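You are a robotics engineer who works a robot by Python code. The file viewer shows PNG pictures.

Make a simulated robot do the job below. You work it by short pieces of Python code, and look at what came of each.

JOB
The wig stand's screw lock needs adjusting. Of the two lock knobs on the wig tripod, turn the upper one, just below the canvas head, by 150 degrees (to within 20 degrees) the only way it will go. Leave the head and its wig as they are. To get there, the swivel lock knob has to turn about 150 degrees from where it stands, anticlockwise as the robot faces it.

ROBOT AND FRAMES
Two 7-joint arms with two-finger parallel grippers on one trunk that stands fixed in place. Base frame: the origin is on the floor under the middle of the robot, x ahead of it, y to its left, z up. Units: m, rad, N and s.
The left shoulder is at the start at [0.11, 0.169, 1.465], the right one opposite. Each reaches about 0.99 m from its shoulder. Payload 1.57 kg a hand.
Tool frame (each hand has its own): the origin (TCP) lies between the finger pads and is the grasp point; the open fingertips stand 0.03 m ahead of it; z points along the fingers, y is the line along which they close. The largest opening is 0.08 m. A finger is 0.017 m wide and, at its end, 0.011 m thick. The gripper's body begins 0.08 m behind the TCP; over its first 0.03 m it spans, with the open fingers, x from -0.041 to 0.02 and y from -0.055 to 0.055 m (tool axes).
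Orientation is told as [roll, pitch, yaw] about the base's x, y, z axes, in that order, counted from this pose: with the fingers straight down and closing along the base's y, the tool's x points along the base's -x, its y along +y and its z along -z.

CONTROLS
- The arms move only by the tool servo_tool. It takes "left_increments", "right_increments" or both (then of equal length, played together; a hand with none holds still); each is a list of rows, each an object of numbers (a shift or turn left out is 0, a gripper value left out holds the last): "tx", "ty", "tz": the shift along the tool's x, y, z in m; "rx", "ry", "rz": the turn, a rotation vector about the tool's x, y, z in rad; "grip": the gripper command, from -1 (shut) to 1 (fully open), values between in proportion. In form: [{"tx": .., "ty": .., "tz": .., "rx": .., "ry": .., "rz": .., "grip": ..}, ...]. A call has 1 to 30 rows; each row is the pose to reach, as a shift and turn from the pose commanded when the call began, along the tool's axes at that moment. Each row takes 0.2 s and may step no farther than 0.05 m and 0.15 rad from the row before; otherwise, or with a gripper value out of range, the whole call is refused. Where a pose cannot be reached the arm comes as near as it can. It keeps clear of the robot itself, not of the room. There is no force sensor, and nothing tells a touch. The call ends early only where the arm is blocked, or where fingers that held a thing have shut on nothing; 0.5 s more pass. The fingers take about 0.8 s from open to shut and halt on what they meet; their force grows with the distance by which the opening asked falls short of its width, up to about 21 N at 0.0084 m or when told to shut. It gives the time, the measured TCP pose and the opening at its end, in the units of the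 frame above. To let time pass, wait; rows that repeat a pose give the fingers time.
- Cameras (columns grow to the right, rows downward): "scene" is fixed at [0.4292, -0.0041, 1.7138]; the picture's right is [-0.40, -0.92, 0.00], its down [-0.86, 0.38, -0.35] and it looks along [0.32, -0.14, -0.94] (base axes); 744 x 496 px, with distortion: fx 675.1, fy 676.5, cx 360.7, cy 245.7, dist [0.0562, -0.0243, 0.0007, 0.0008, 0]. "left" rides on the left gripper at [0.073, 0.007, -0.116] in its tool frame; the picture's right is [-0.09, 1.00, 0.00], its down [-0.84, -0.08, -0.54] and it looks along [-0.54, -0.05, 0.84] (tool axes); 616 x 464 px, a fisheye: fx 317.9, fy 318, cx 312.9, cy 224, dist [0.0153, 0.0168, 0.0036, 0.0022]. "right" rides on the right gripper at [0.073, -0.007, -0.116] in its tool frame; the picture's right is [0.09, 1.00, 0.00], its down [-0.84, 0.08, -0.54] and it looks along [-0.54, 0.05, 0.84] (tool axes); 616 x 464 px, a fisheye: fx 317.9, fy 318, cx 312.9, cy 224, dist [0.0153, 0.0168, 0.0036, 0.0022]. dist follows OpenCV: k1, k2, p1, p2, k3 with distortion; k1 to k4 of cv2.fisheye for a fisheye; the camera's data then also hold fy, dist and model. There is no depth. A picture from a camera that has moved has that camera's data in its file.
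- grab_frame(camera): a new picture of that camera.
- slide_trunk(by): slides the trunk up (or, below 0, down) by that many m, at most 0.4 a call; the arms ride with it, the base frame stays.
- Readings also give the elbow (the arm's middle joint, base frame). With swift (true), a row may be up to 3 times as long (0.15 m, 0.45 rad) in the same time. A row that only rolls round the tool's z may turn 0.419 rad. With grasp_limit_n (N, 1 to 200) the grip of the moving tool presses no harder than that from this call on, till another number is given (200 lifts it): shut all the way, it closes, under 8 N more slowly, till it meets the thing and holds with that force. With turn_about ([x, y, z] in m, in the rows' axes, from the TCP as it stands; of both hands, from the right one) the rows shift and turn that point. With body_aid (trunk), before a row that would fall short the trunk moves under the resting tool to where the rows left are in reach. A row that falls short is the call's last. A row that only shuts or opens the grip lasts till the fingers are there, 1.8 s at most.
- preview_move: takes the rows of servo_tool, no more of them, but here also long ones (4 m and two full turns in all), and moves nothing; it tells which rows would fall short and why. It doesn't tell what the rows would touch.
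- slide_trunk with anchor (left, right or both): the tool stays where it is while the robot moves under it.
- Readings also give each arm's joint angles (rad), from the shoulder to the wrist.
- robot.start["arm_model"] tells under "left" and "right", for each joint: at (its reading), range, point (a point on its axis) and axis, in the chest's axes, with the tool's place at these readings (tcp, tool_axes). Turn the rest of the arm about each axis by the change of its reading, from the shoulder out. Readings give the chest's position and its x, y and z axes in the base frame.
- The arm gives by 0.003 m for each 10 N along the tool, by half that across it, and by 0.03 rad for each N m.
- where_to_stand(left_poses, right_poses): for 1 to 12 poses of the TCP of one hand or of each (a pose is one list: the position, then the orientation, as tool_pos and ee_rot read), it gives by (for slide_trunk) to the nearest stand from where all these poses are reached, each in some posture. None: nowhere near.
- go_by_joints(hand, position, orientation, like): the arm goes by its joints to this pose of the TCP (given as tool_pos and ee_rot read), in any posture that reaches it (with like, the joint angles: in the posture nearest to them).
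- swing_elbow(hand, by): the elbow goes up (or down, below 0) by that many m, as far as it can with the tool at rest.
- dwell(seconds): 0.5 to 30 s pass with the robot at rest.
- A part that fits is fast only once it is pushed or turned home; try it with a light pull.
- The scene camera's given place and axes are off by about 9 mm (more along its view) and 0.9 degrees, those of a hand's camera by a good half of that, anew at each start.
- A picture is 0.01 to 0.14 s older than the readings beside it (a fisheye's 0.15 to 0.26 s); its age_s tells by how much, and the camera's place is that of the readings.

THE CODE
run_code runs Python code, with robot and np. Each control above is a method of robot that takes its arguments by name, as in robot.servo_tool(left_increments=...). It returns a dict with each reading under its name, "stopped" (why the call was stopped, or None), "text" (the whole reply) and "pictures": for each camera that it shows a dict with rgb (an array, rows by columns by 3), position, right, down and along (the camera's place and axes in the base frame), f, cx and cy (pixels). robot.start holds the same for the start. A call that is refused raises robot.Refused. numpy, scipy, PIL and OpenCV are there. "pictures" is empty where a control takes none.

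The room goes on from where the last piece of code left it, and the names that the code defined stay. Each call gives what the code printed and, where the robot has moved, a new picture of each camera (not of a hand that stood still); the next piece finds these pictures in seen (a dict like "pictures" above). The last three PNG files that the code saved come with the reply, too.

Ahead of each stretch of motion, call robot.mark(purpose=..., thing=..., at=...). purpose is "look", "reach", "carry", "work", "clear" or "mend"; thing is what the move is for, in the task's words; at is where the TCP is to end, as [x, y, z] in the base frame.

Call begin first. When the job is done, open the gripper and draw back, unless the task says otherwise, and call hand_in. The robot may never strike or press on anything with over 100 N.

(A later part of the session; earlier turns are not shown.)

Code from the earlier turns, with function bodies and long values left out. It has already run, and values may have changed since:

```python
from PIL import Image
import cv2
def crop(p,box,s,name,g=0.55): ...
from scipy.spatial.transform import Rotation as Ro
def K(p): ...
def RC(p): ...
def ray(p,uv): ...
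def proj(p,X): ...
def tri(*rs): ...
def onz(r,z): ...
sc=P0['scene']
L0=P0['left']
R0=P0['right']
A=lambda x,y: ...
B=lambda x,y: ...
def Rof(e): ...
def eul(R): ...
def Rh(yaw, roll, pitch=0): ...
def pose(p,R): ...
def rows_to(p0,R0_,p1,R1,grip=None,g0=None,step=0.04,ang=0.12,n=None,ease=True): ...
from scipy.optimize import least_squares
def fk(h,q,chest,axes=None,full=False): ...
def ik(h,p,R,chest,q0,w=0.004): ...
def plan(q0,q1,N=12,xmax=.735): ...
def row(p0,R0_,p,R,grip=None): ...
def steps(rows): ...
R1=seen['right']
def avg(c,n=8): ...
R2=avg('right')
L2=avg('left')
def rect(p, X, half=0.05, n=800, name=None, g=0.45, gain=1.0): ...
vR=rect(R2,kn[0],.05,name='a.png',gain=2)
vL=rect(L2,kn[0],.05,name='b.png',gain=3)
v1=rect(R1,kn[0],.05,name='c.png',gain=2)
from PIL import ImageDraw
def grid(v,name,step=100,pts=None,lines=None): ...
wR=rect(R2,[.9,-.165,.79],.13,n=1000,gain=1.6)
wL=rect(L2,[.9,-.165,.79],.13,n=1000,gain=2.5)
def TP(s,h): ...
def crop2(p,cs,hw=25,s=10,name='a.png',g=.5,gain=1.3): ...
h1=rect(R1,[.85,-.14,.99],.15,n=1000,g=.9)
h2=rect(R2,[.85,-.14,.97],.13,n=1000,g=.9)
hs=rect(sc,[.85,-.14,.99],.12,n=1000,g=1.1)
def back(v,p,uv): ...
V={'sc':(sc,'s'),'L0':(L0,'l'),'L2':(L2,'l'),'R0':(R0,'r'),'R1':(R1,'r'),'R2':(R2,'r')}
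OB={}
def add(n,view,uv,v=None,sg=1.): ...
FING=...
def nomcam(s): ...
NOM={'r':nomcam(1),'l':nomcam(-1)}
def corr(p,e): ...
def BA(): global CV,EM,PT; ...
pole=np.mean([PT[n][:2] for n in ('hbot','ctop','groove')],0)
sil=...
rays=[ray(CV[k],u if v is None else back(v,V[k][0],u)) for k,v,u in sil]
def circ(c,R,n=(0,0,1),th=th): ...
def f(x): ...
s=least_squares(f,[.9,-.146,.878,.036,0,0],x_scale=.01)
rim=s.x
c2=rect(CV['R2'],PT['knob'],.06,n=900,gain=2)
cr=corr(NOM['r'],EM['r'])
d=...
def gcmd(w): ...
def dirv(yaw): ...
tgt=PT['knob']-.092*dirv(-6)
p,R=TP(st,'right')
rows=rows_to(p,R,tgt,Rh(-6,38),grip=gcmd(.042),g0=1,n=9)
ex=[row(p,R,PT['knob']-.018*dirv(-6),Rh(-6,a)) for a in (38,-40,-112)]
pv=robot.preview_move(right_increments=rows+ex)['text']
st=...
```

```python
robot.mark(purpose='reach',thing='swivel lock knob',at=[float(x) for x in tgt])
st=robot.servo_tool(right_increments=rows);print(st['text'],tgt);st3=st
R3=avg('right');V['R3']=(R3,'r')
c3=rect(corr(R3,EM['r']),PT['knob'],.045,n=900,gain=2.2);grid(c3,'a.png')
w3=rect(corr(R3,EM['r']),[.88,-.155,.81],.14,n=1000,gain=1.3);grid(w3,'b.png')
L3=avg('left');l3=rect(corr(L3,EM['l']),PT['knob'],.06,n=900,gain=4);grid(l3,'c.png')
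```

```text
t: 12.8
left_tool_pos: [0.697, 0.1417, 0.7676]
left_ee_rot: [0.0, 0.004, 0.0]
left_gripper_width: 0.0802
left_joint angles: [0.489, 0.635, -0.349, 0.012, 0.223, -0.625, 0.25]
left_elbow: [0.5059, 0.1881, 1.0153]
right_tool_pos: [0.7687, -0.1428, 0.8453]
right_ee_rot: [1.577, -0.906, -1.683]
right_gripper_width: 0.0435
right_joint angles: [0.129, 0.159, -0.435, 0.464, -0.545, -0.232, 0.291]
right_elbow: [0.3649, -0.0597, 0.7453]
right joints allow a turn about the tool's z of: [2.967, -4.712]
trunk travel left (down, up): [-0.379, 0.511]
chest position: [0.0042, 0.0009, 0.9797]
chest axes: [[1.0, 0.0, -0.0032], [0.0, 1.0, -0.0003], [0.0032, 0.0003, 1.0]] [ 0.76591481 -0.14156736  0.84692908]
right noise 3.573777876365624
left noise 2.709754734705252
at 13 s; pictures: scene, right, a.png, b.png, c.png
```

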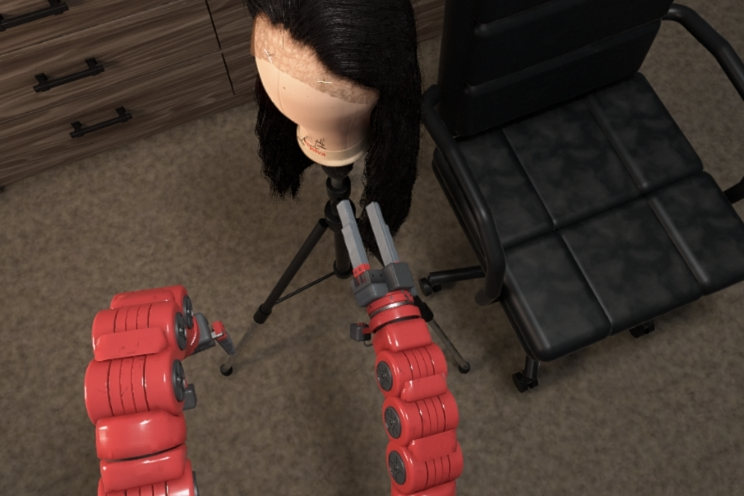

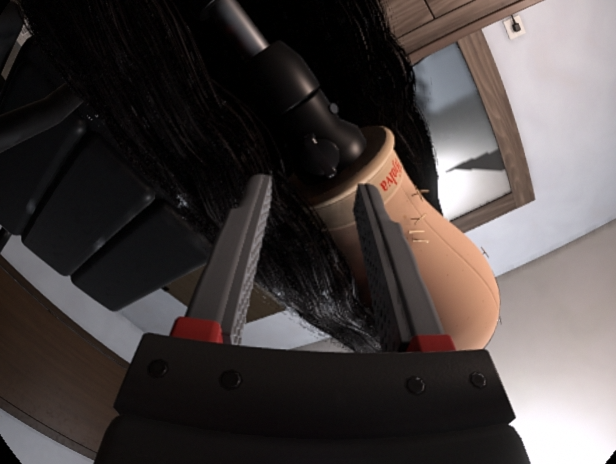

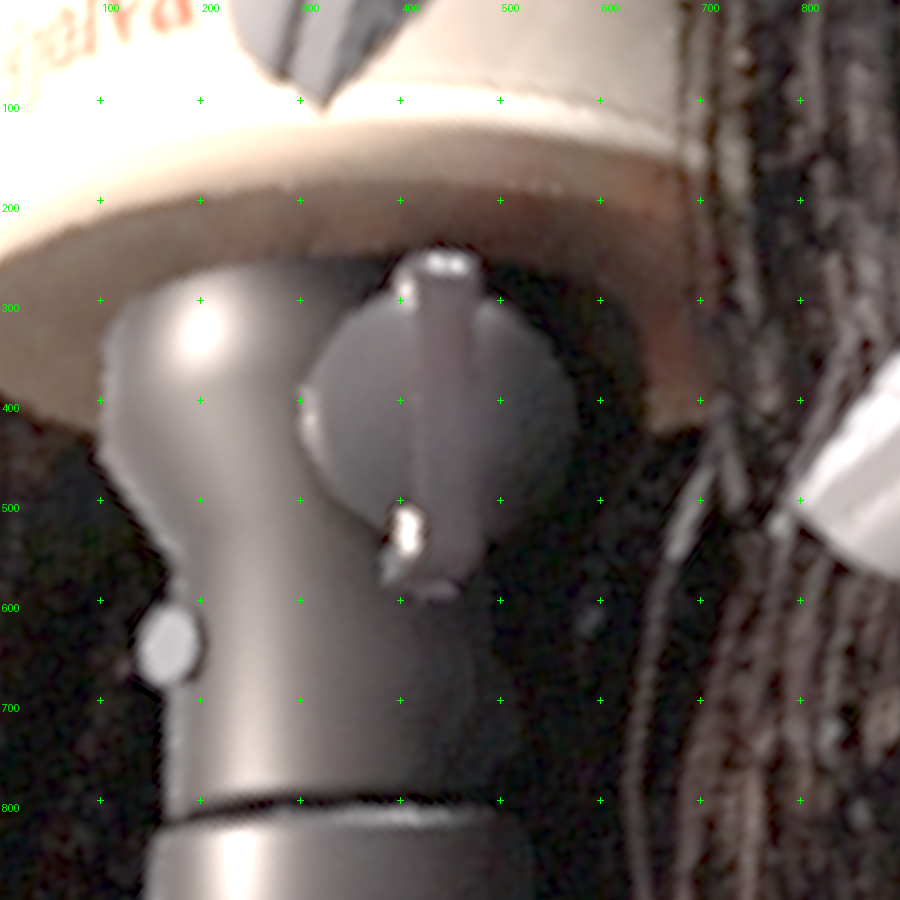

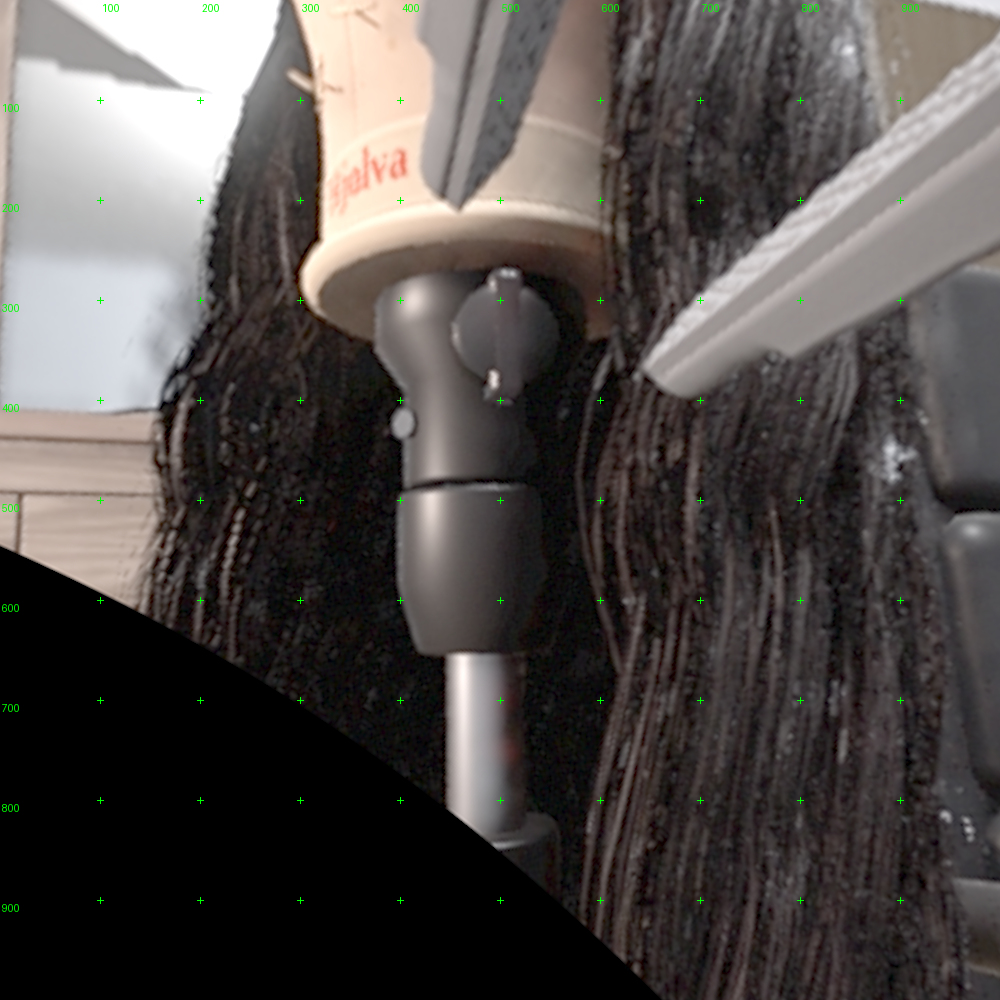

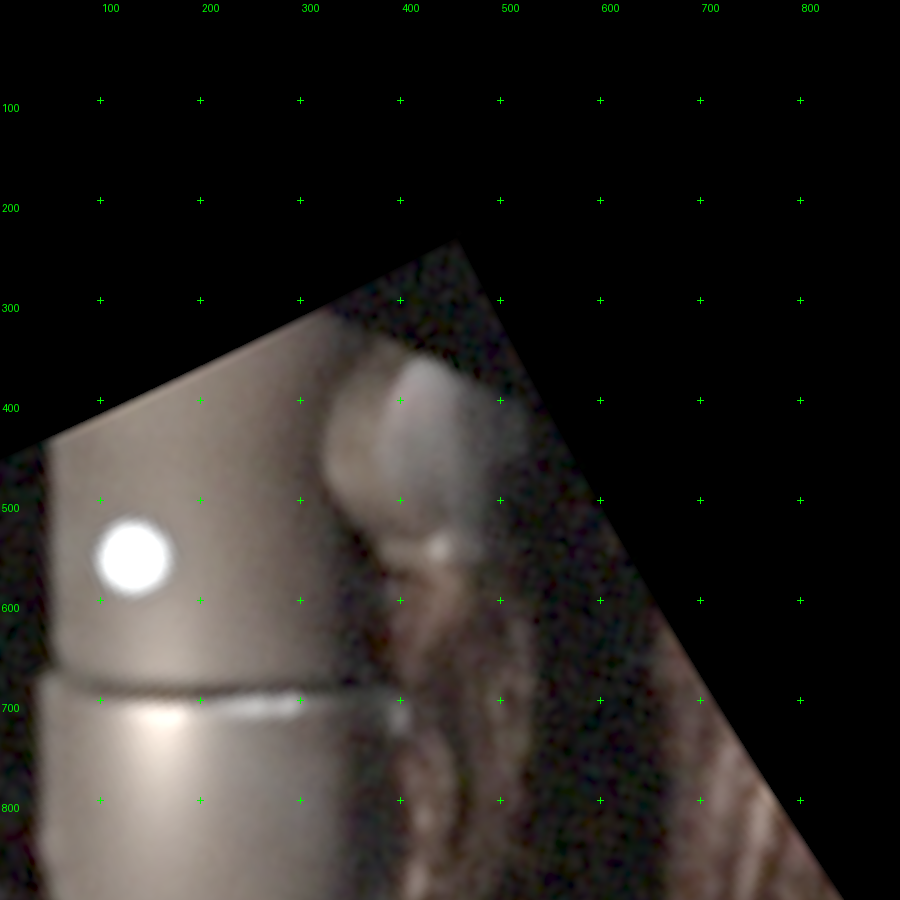

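```python
def add2(n,view,uv,v,p,sg=1.): OB.setdefault(n,{})[view]=(back(v,p,uv),sg)
R3c=corr(R3,EM['r']);L3c=corr(L3,EM['l']);R2c=CV['R2']
OB.pop('spot',None)
add2('dot','R3',(169,645),c3,R3c,.4);add2('a','R3',(396,163),w3,R3c,.7);add2('knob','R3',(440,417),c3,R3c,.6)
add2('hbot','R3',(479,650),w3,R3c,1.5);add2('ctop','R3',(488,828),w3,R3c,1.5)
BA()
big=np.hstack([rect(CV[k],PT['knob'],.03,n=600,gain=gn,g=.6)['rgb'] for k,gn in (('R3',5),('R2',4))])
big2=np.hstack([rect(CV[k],PT['knob'],.03,n=600,gain=gn,g=.6)['rgb'] for k,gn in (('R1',5),('L2',7))])
Image.fromarray(np.vstack([big,big2])).save('a.png')
big=np.hstack([rect(CV[k],PT['low'],.03,n=600,gain=gn,g=.6)['rgb'] for k,gn in (('R2',3),('L2',5))])
big2=np.hstack([rect(CV[k],PT['low'],.03,n=600,gain=gn,g=.6)['rgb'] for k,gn in (('sc',4),('L0',4))])
Image.fromarray(np.vstack([big,big2])).save('b.png')
for k in CV:
    d=PT['knob']-CV[k]['position'];print(k,np.degrees(np.arctan2(d[1],d[0])).round(1),np.degrees(np.arctan2(d[2],np.hypot(*d[:2]))).round(1),np.linalg.norm(d).round(3))
```

```text
cost 25.0710806906377 {'s': [-0.007, -0.0018, -0.0075, 0.0065, -0.0032, -0.019], 'l': [-0.0014, -0.0012, -0.0015, -0.0071, -0.0056, -0.0016], 'r': [-0.0003, -0.0011, -0.0032, 0.0001, 0.0023, -0.0011]}
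seamband [ 0.8549 -0.1567  0.9082] [1.6 1.1 1.2] {'R1': [0.1, 0.2], 'R2': [-0.0, -0.1], 'sc': [-0.2, 0.2]}
seamlace [ 0.8162 -0.1508  1.0796] [1.6 1.1 1.2] {'R1': [-0.3, -0.3], 'R2': [0.4, -0.2], 'sc': [0.6, -0.5]}
a [ 0.8661 -0.1232  0.8962] [1.6 1.  1.1] {'R1': [0.2, -0.4], 'R2': [-0.2, -0.4], 'sc': [-0.8, 0.2], 'R3': [-0.7, 0.7]}
pin [ 0.8245 -0.1199  1.1241] [2.3 1.2 1.4] {'R1': [-0.1, 0.5], 'sc': [-0.6, 0.2]}
dot [ 0.8956 -0.1301  0.8316] [2.1 1.1 1. ] {'R2': [0.2, 0.1], 'L2': [0.0, -0.0], 'R3': [-0.0, -0.1]}
knob [ 0.8559 -0.15    0.8478] [1.7 1.1 1. ] {'R2': [0.5, -0.5], 'L2': [0.3, 0.3], 'R1': [-0.4, 0.5], 'R3': [-0.1, 0.0]}
low [ 0.8651 -0.1427  0.6958] [2.5 1.5 1.4] {'R2': [0.7, 0.7], 'L2': [0.9, -0.9], 'sc': [0.8, -0.3], 'L0': [1.3, 0.1]}
hbot [ 0.9019 -0.1537  0.7642] [2.9 1.5 1.2] {'R2': [-0.3, 0.4], 'L2': [-0.9, 0.7], 'R3': [0.7, -1.9]}
ctop [ 0.9017 -0.1552  0.7128] [2.3 1.4 1.3] {'R2': [-0.3, 1.4], 'L2': [-0.6, 0.3], 'sc': [0.2, 0.3], 'L0': [-0.7, 1.3], 'R3': [1.9, -2.9]}
groove [ 0.9039 -0.1522  0.8122] [2.8 1.7 1.3] {'R2': [-0.6, -0.7], 'L2': [-0.8, 0.6]}
footL [0.8542 0.1892 0.006 ] [ 5.1  3.7 15.3] {'sc': [0.2, -0.3], 'L0': [-0.5, -0.2], 'R0': [-0.0, 0.2], 'L2': [0.6, -0.3]}
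footR [ 0.628  -0.3692  0.0118] [ 3.7  4.  11.1] {'sc': [0.3, -0.4], 'L0': [0.5, -0.4], 'R0': [0.1, 0.0], 'L2': [-0.1, -0.1]}
lowhub [ 0.8999 -0.1545  0.2887] [4.6 3.6 9.4] {'sc': [0.4, 0.4], 'L0': [-0.1, -0.2], 'L2': [0.3, 0.6]}
sc -19.8 -62.7 0.983
L0 -52.1 -49.2 0.576
L2 -52.2 -5.6 0.38
R0 37.8 -31.3 0.527
R1 -10.1 -47.5 0.418
R2 -9.9 18.0 0.298
R3 -16.6 18.1 0.222
at 13 s; pictures: a.png, b.png
```

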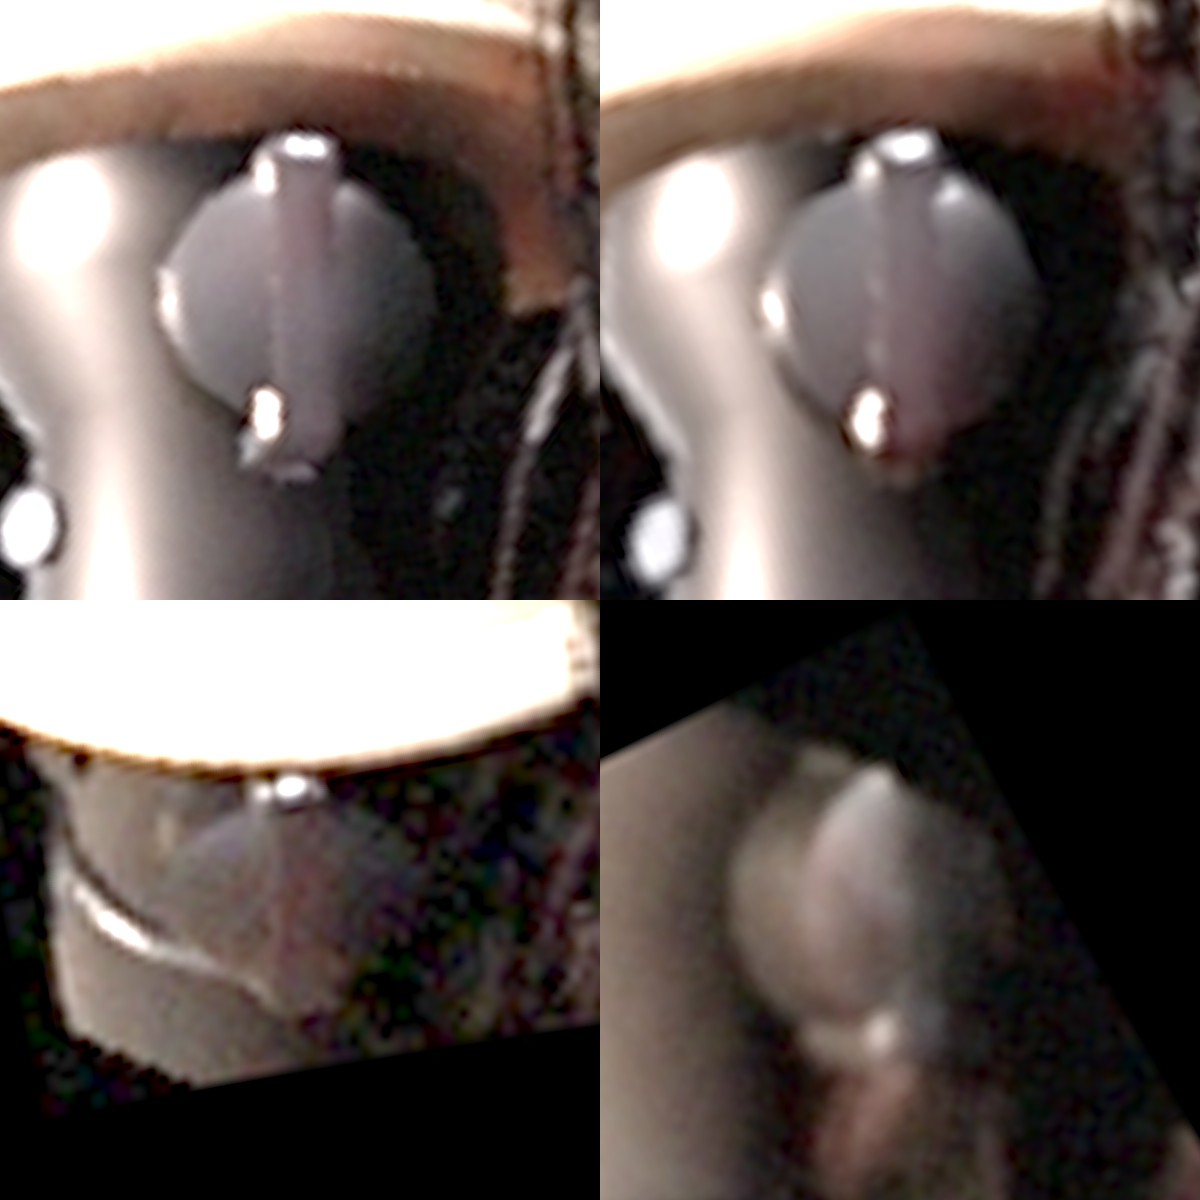

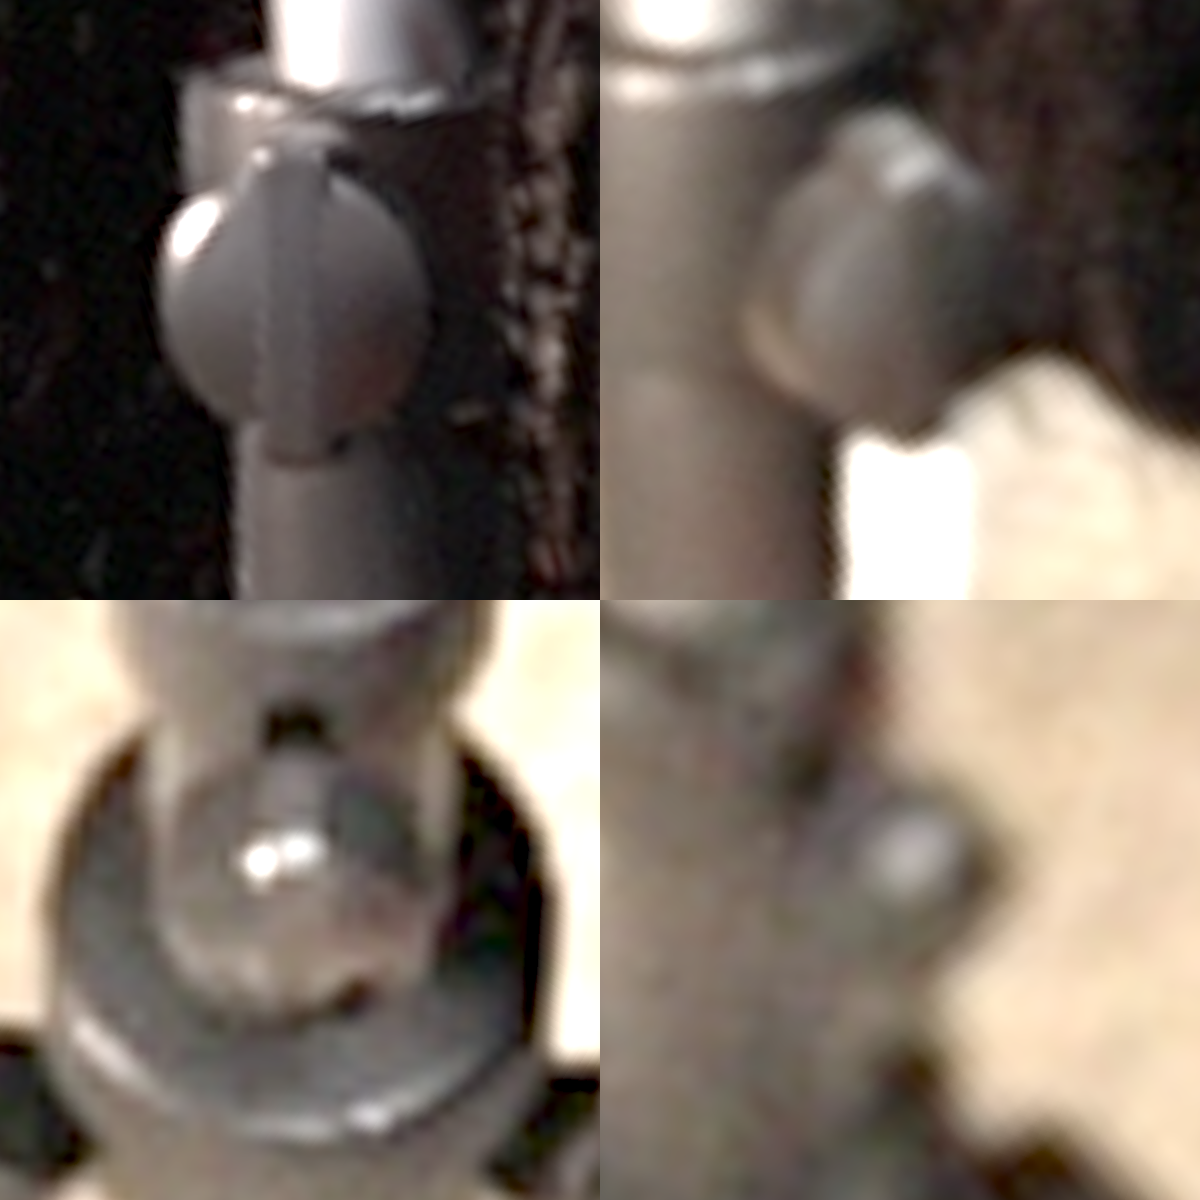

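```python
cr=corr(NOM['r'],EM['r'])
def toolpose(cv):
    R=RC(cv)@np.linalg.inv(RC(cr));U,_,Vt=np.linalg.svd(R);R=U@Vt
    return cv['position']-R@cr['position'],R
p,R=toolpose(CV['R3']);print(p,eul(R))
YAW=-4;KN=PT['knob'].copy();Rg=Rh(YAW,38);E=.0025
tgt=KN-.018*dirv(YAW)+E*Rg[:,0]
rows=[]
for t,gw in zip((.1,.3,.52,.7,.84,.94,1),(.038,.0345,.0345,.0345,.0345,.0345,.0345)):
    a=min(1,t/.6);dp=tgt-p;ax=dirv(YAW)*(dp@dirv(YAW))
    rows.append(row(p,R,p+ax*t+(dp-ax)*a,R@Ro.from_rotvec(Ro.from_matrix(R.T@Rg).as_rotvec()*a).as_matrix(),gcmd(.0345)))
print(rows[-1])
S3=avg('scene',4)
robot.mark(purpose='reach',thing='swivel lock knob',at=[float(x) for x in tgt])
st=robot.servo_tool(right_increments=rows);print(st['text'],tgt);st4=st
R4=avg('right');V['R4']=(R4,'r');R4c=corr(R4,EM['r'])
c4=rect(R4c,KN,.045,n=900,gain=2.5);grid(c4,'a.png',lines=[(circ(KN,.014,dirv(YAW))[::10],(0,255,255))])
L4=avg('left');l4=rect(CV['L2']|{'rgb':L4['rgb']},KN,.06,n=900,gain=3);grid(l4,'c.png',lines=[(circ(KN,.014,dirv(YAW))[::10],(0,255,255))])
```

```text
[ 0.76687645 -0.14307951  0.84329058] [ 1.57600136 -0.90563435 -1.68173693]
{'tx': 0.0003242870516311209, 'ty': 0.004189457120398843, 'tz': 0.07125236718776178, 'rx': -0.02717957454394123, 'ry': 0.02535658044962585, 'rz': -0.0018705833451935971, 'grip': -0.13749999999999996}
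scene noise 0.6028704036662333
t: 14.7
left_tool_pos: [0.697, 0.1416, 0.7675]
left_ee_rot: [0.0, 0.004, 0.0]
left_gripper_width: 0.0802
left_joint angles: [0.49, 0.635, -0.351, 0.012, 0.225, -0.625, 0.25]
left_elbow: [0.5059, 0.1881, 1.0153]
right_tool_pos: [0.8368, -0.1453, 0.8474]
right_ee_rot: [1.572, -0.909, -1.642]
right_gripper_width: 0.0347
right_joint angles: [0.318, 0.229, -0.412, 0.347, -0.565, -0.188, 0.518]
right_elbow: [0.4169, -0.1035, 0.7579]
right joints allow a turn about the tool's z of: [2.443, -4.363]
trunk travel left (down, up): [-0.379, 0.511]
chest position: [0.0044, 0.0008, 0.9797]
chest axes: [[1.0, 0.0, -0.0034], [0.0, 1.0, -0.0002], [0.0034, 0.0002, 1.0]] [ 0.83808756 -0.14720061  0.84584996]
right noise 2.7424624735399536
left noise 3.169757266782473
at 15 s; pictures: scene, right, a.png, c.png
```

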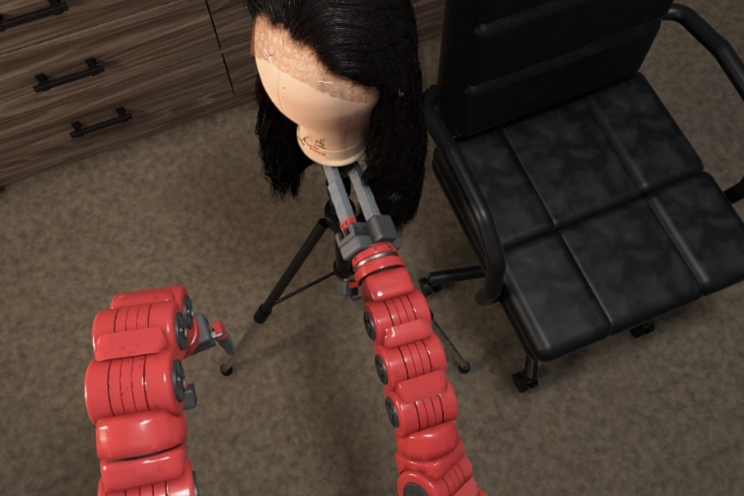

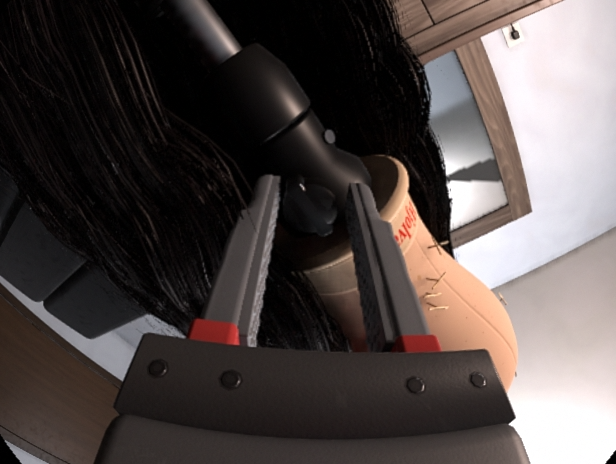

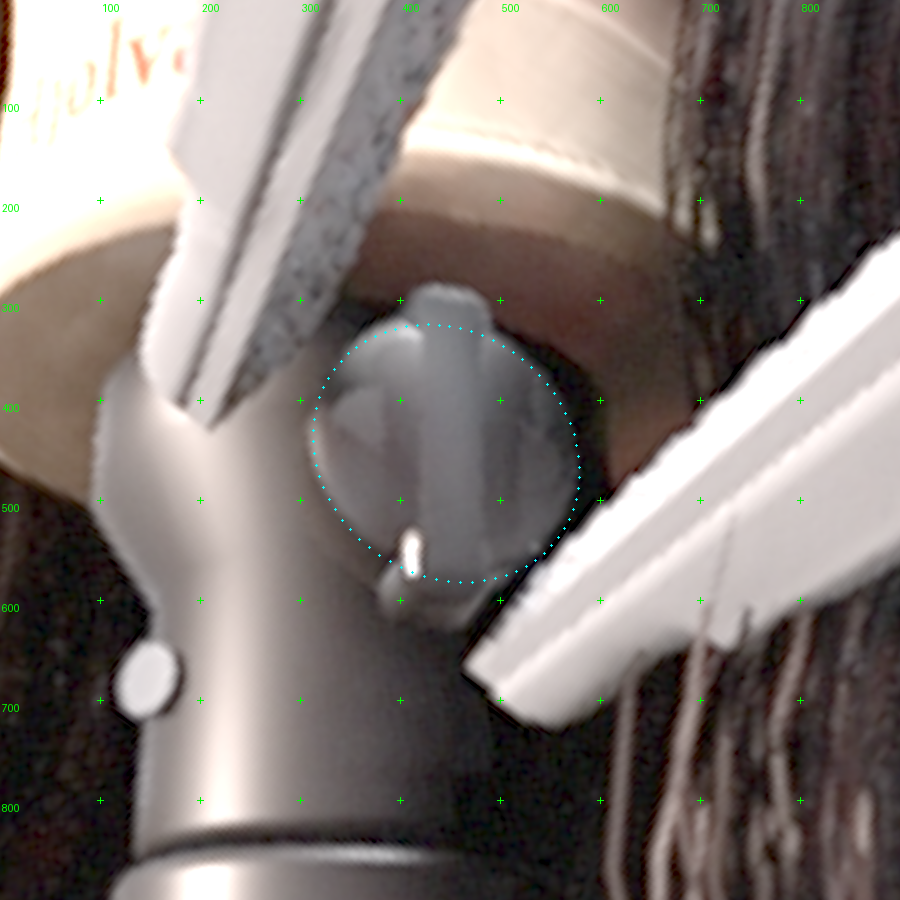

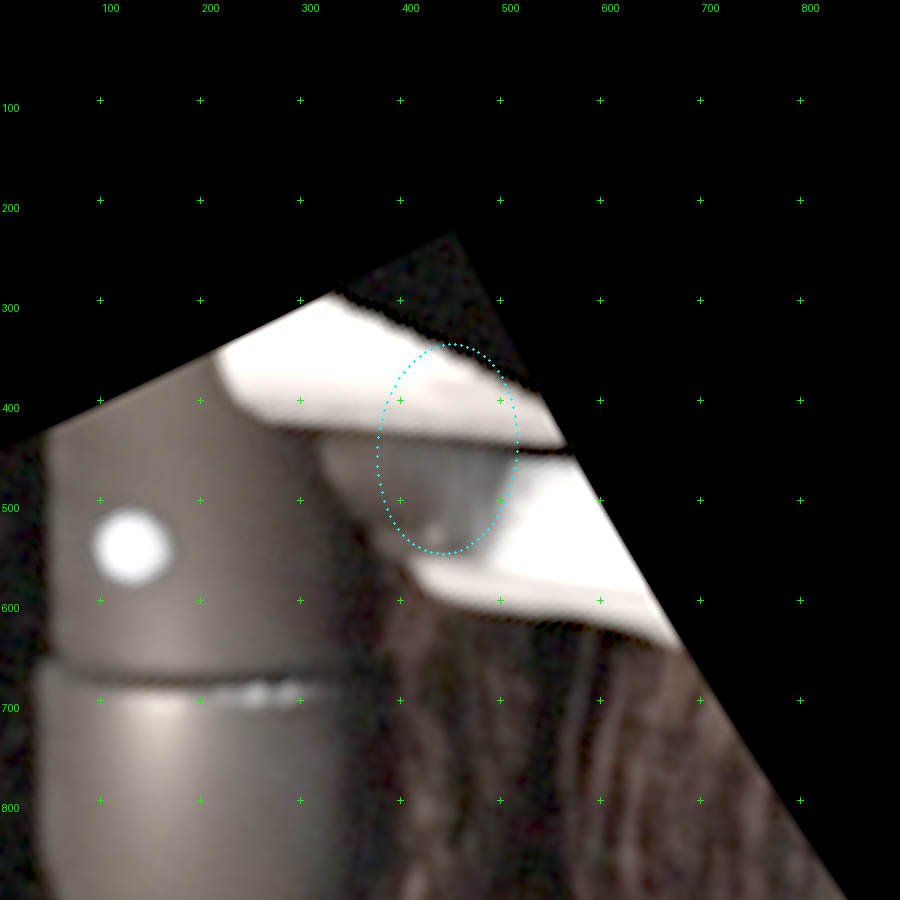

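```python
add2('dot','R4',(147,680),c4,R4c,.4);add2('knob','R4',(444,452),c4,R4c,.7)
for n in ('hbot','ctop'): OB[n].pop('R3',None)
BA()
p,R=toolpose(CV['R4']);kt=R.T@(PT['knob']-p);print('tool',p,'knob in tool',kt)
S4=avg('scene',4)
def shift(a,b,box):
    x0,y0,x1,y1=box;f=lambda p:np.float32(np.array(p['rgb'])[y0:y1,x0:x1].mean(2))
    W=np.eye(2,3,dtype=np.float32);_,W=cv2.findTransformECC(f(a),f(b),W,cv2.MOTION_EUCLIDEAN);return W.round(3).tolist()
print('head shift',shift(sc,S4,(255,10,365,160)))
def toolview(pic,name,z=None,half=.035,n=840,gain=3,c=(0,0)):
    # the plane z of the tool frame, as seen from behind the hand, camera side down
    z=kt[2] if z is None else z;s=np.linspace(-half,half,n);U,W=np.meshgrid(s,s)
    X=np.stack([W,-U,np.full_like(U,z)],-1);m=proj(cr,X.reshape(-1,3)).reshape(n,n,2).astype(np.float32)
    im=cv2.remap(np.array(pic['rgb'],np.float32),m[...,0],m[...,1],cv2.INTER_CUBIC)
    im=Image.fromarray((255*np.clip(im*gain/255.,0,1)**.5).astype(np.uint8));d=ImageDraw.Draw(im);k=(n-1)/2/half;o=(n-1)/2
    for a in np.arange(-.03,.031,.005):
        for b in np.arange(-.03,.031,.005): d.point((o+a*k,o+b*k),fill=(0,255,0))
    d.line([(o-8,o),(o+8,o)],fill=(0,255,0));d.line([(o,o-8),(o,o+8)],fill=(0,255,0))
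    for t in np.linspace(0,6.283,60): 
        x,y=o+(-c[1]+.014*np.cos(t))*k,o+(c[0]+.014*np.sin(t))*k;d.ellipse([x-1,y-1,x+1,y+1],fill=(0,255,255))
    im.save(name)
toolview(R4,'a.png',c=kt)
crop2(R4,[(280,195),(345,200)],name='b.png',gain=2)
print(proj(cr,[[x,y,.03] for y in (-.01735,.01735) for x in (.0085,-.0085)]).round(1))
```

```text
cost 20.924600702306712 {'s': [-0.0065, -0.002, -0.0076, 0.006, -0.0043, -0.0192], 'l': [-0.0017, -0.0012, -0.0018, -0.007, -0.0041, -0.0013], 'r': [-0.0005, -0.001, -0.0032, 0.0006, 0.0032, -0.0017]}
seamband [ 0.8548 -0.1564  0.9082] [1.5 1.  1.1] {'R1': [0.1, 0.1], 'R2': [-0.0, 0.0], 'sc': [-0.1, 0.1]}
seamlace [ 0.816  -0.1504  1.0795] [1.6 1.  1.2] {'R1': [-0.2, -0.3], 'R2': [0.4, -0.2], 'sc': [0.6, -0.5]}
a [ 0.866  -0.1229  0.8962] [1.5 0.9 1. ] {'R1': [0.2, -0.4], 'R2': [-0.3, -0.3], 'sc': [-0.6, 0.2], 'R3': [-0.6, 0.6]}
pin [ 0.8244 -0.1196  1.124 ] [2.2 1.2 1.3] {'R1': [-0.1, 0.5], 'sc': [-0.6, 0.2]}
dot [ 0.8951 -0.1297  0.8317] [2.  1.  0.9] {'R2': [0.3, 0.3], 'L2': [-0.2, 0.1], 'R3': [0.3, -0.1], 'R4': [-0.3, -0.2]}
knob [ 0.8562 -0.1501  0.8476] [1.7 1.  0.9] {'R2': [0.1, -0.1], 'L2': [0.4, 0.3], 'R1': [-0.3, 0.7], 'R3': [-0.5, -0.4], 'R4': [0.6, 0.4]}
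low [ 0.865  -0.1422  0.6958] [2.5 1.4 1.4] {'R2': [0.7, 0.6], 'L2': [0.8, -0.9], 'sc': [0.9, -0.4], 'L0': [1.2, 0.1]}
hbot [ 0.9013 -0.1524  0.7639] [2.8 1.6 1.2] {'R2': [-0.4, -0.4], 'L2': [-0.5, 0.4]}
ctop [ 0.9014 -0.1535  0.7126] [2.3 1.4 1.3] {'R2': [-0.1, 0.2], 'L2': [0.0, 0.2], 'sc': [-0.3, 0.6], 'L0': [-0.4, 1.1]}
groove [ 0.9036 -0.1517  0.8122] [2.7 1.6 1.2] {'R2': [-0.6, -0.7], 'L2': [-0.8, 0.6]}
footL [0.8543 0.191  0.0044] [ 5.1  3.7 15.2] {'sc': [0.2, -0.3], 'L0': [-0.5, -0.2], 'R0': [-0.1, 0.3], 'L2': [0.6, -0.4]}
footR [ 0.6281 -0.3684  0.0098] [ 3.7  4.  11. ] {'sc': [0.4, -0.4], 'L0': [0.5, -0.4], 'R0': [0.2, 0.1], 'L2': [0.0, -0.1]}
lowhub [ 0.8998 -0.1532  0.2887] [4.6 3.5 9.3] {'sc': [0.3, 0.4], 'L0': [-0.2, -0.2], 'L2': [0.3, 0.5]}
tool [ 0.83672473 -0.14562511  0.84605422] knob in tool [-0.00315388 -0.00146608  0.01975591]
scene noise 0.6027531144207958
head shift [[1.0, 0.0, -0.04500000178813934], [-0.0, 1.0, 0.010999999940395355]]
[[280.8 175.4]
 [279.4 204.3]
 [348.3 181.2]
 [343.6 209.6]]
at 15 s; pictures: a.png, b.png
```

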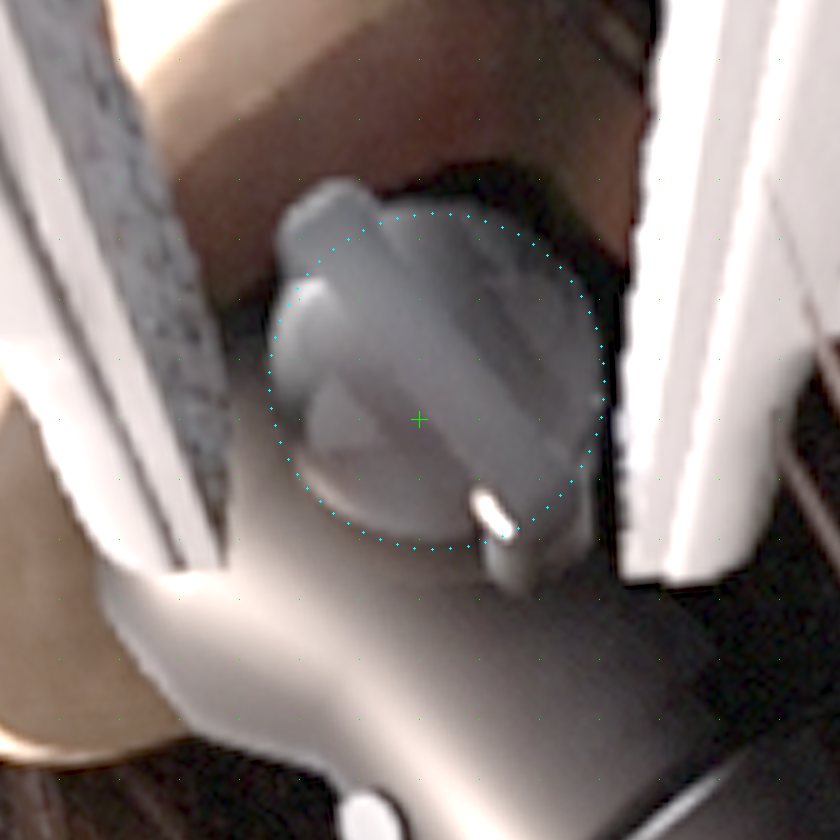

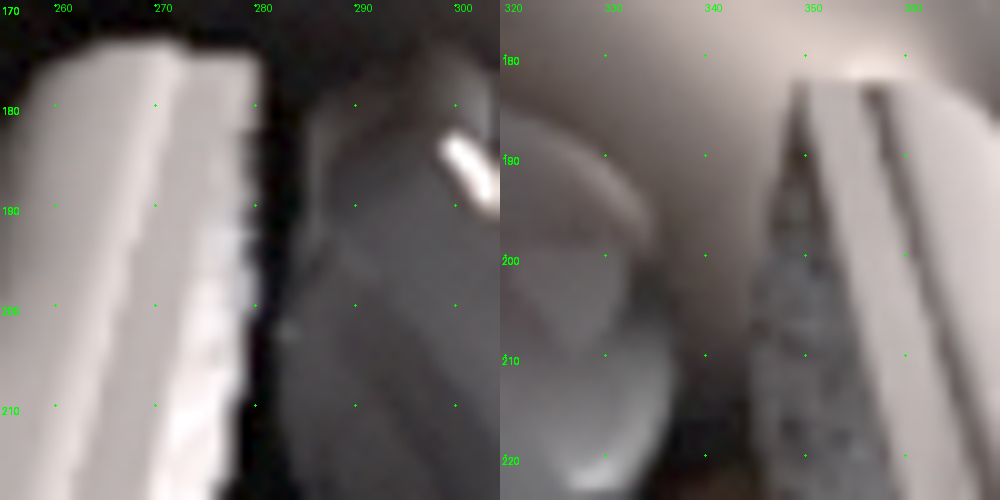

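```python
def turn_rows(deg,c,mx=.145,grip=None):
    a=np.radians(deg);n=int(np.ceil(abs(a)/mx))+1;w=np.ones(n);w[[0,-1]]=.5;rows=[];c=np.array(c,float)
    for t in np.cumsum(w)/w.sum():
        Rz=Ro.from_rotvec([0,0,a*t]).as_matrix();rows.append(row(np.zeros(3),np.eye(3),c-Rz@c,Rz,grip))
    return rows
d=np.array([-.0006,-.0014,.0015]);at=[float(x) for x in p+R@d]
robot.mark(purpose='reach',thing='swivel lock knob',at=at)
sh=dict(tx=d[0],ty=d[1],tz=d[2])
st=robot.servo_tool(right_increments=[sh,dict(sh,grip=-1)]);print(st['stopped'],st['right_gripper_width'],st['right_tool_pos'],st['right_ee_rot'])
R5=robot.grab_frame(camera='right')['pictures']['right'];toolview(R5,'a.png',z=.0183,c=(-.003,0))
if st['stopped'] is None and .022<st['right_gripper_width']<.031:
    rows=turn_rows(-74,(-.003,0,0))
    robot.mark(purpose='work',thing='swivel lock knob',at=[float(x) for x in np.array(at)+R@[rows[-1]['tx'],rows[-1]['ty'],0]])
    st=robot.servo_tool(right_increments=rows);print(st['text']);st6=st
    R6=avg('right');toolview(R6,'b.png',z=.0183,c=(-.003,0))
    c6=rect(corr(R6,EM['r']),KN,.045,n=900,gain=2.5);grid(c6,'c.png',lines=[(circ(KN,.014,dirv(YAW))[::10],(0,255,255))])
    print('head shift',shift(sc,avg('scene',3),(255,10,365,160)))
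```

```text
None 0.0265 [0.8373, -0.1467, 0.8474] [1.568, -0.909, -1.639]
t: 18.6
left_tool_pos: [0.6968, 0.1419, 0.7676]
left_ee_rot: [0.0, 0.004, 0.0]
left_gripper_width: 0.0802
left_joint angles: [0.489, 0.635, -0.349, 0.012, 0.223, -0.625, 0.25]
left_elbow: [0.5059, 0.1881, 1.0153]
right_tool_pos: [0.8383, -0.1508, 0.8477]
right_ee_rot: [-1.568, -0.939, 1.507]
right_gripper_width: 0.0261
right_joint angles: [0.031, 0.244, -0.122, 0.386, -0.3, -0.234, -0.585]
right_elbow: [0.4281, -0.1308, 0.7382]
right joints allow a turn about the tool's z of: [3.665, -2.967]
trunk travel left (down, up): [-0.379, 0.511]
chest position: [0.004, 0.0011, 0.9796]
chest axes: [[1.0, 0.0, -0.0031], [0.0, 1.0, -0.0005], [0.0031, 0.0005, 1.0]]
right noise 4.590080152878581
scene noise 0.5368682247185443
head shift [[1.0, -0.003000000026077032, 0.7799999713897705], [0.003000000026077032, 1.0, -0.11999999731779099]]
at 19 s; pictures: scene, right, a.png, b.png, c.png
```

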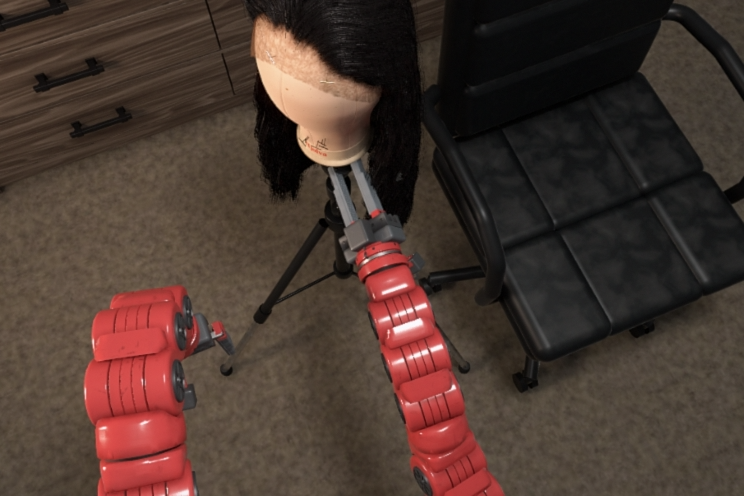

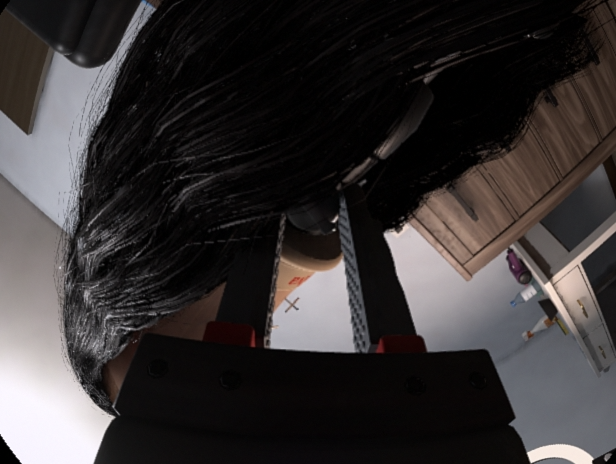

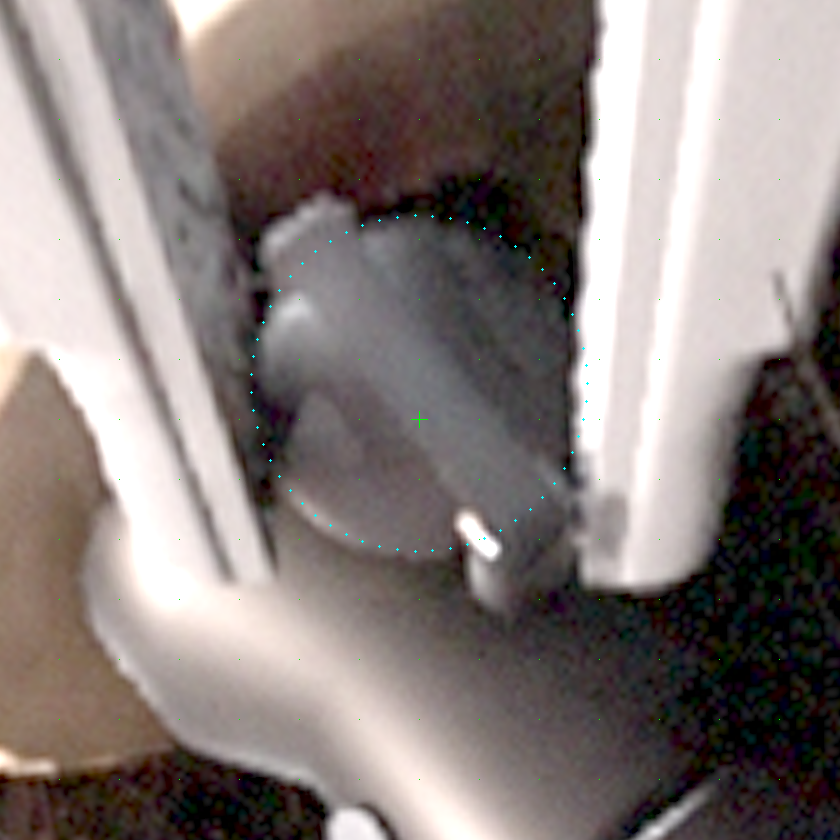

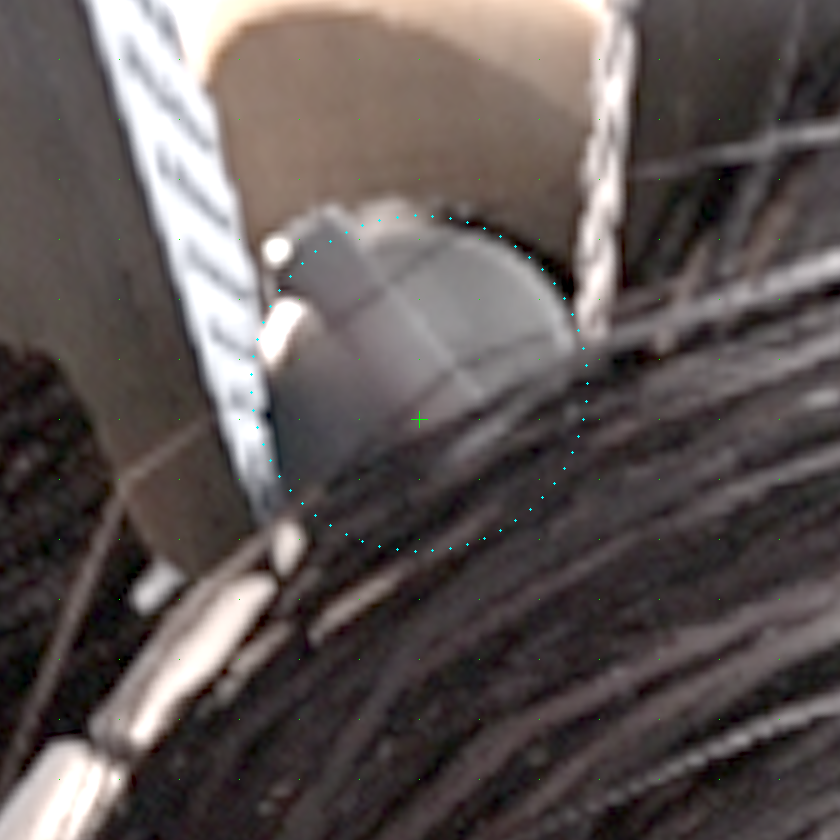

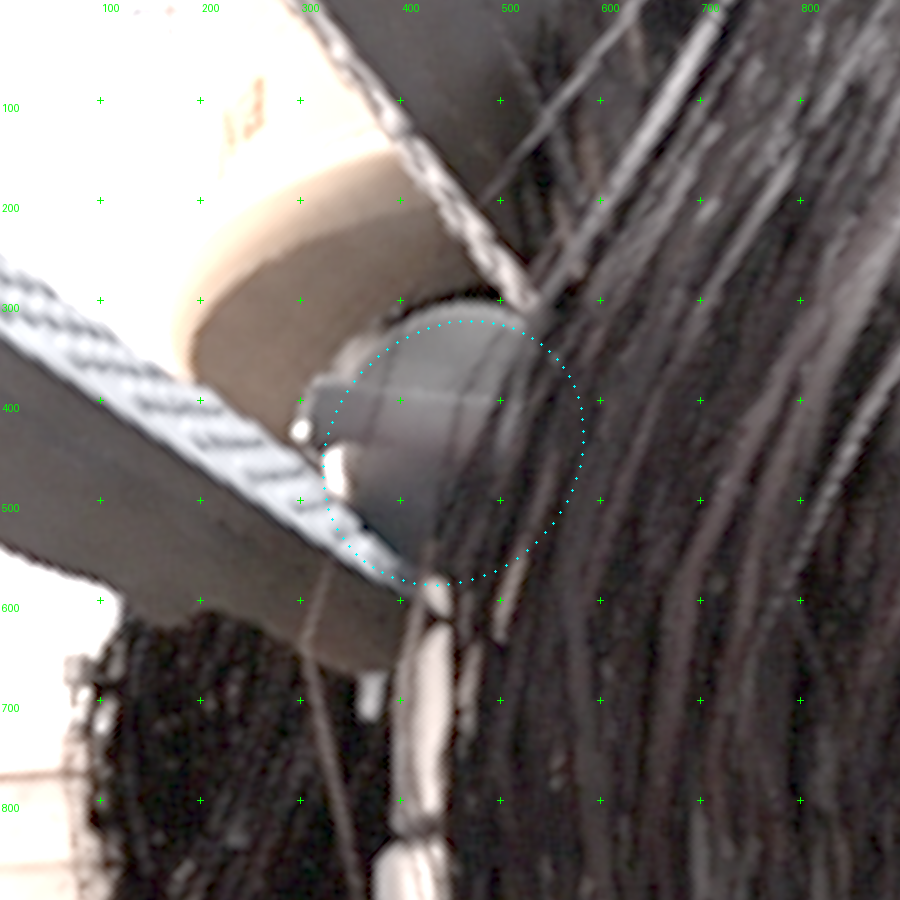

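```python
rows=[dict(grip=gcmd(.041))]+turn_rows(68,(-.003,0,0),grip=gcmd(.041))
p,R=TP(st,'right')
robot.mark(purpose='reach',thing='swivel lock knob',at=[float(x) for x in p+R@[rows[-1]['tx'],rows[-1]['ty'],0]])
st=robot.servo_tool(right_increments=rows);print(st['text']);st7=st
R7=avg('right');toolview(R7,'a.png',z=.0183,c=(-.003,0))
def faceview(pic,name,half=.03,n=840,gain=3):
    cv=corr(pic,EM['r']);s=np.linspace(-half,half,n);U,W=np.meshgrid(s,s);r=np.cross(dirv(YAW),[0,0,1])
    X=PT['knob']+U[...,None]*r+W[...,None]*np.array([0,0,-1.]);m=proj(cv,X.reshape(-1,3)).reshape(n,n,2).astype(np.float32)
    im=cv2.remap(np.array(pic['rgb'],np.float32),m[...,0],m[...,1],cv2.INTER_CUBIC)
    grid(dict(rgb=(255*np.clip(im*gain/255.,0,1)**.5).astype(np.uint8)),name)
faceview(R7,'b.png');faceview(R4,'c.png')
print('head shift',shift(sc,avg('scene',3),(255,10,365,160)))
```

```text
t: 21.8
left_tool_pos: [0.697, 0.1416, 0.7675]
left_ee_rot: [0.0, 0.004, 0.0]
left_gripper_width: 0.0802
left_joint angles: [0.49, 0.635, -0.351, 0.012, 0.225, -0.625, 0.25]
left_elbow: [0.5059, 0.1881, 1.0153]
right_tool_pos: [0.8378, -0.1465, 0.8463]
right_ee_rot: [1.574, -1.017, -1.643]
right_gripper_width: 0.0413
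right_joint angles: [0.288, 0.234, -0.38, 0.353, -0.527, -0.192, 0.426]
right_elbow: [0.4189, -0.1053, 0.7577]
right joints allow a turn about the tool's z of: [2.618, -4.189]
trunk travel left (down, up): [-0.379, 0.511]
chest position: [0.0043, 0.0008, 0.9797]
chest axes: [[1.0, 0.0, -0.0034], [0.0, 1.0, -0.0002], [0.0034, 0.0002, 1.0]]
right noise 4.951758729113895
scene noise 0.5371715065196835
head shift [[1.0, -0.003000000026077032, 0.8069999814033508], [0.003000000026077032, 1.0, -0.289000004529953]]
at 22 s; pictures: scene, right, a.png, b.png, c.png
```

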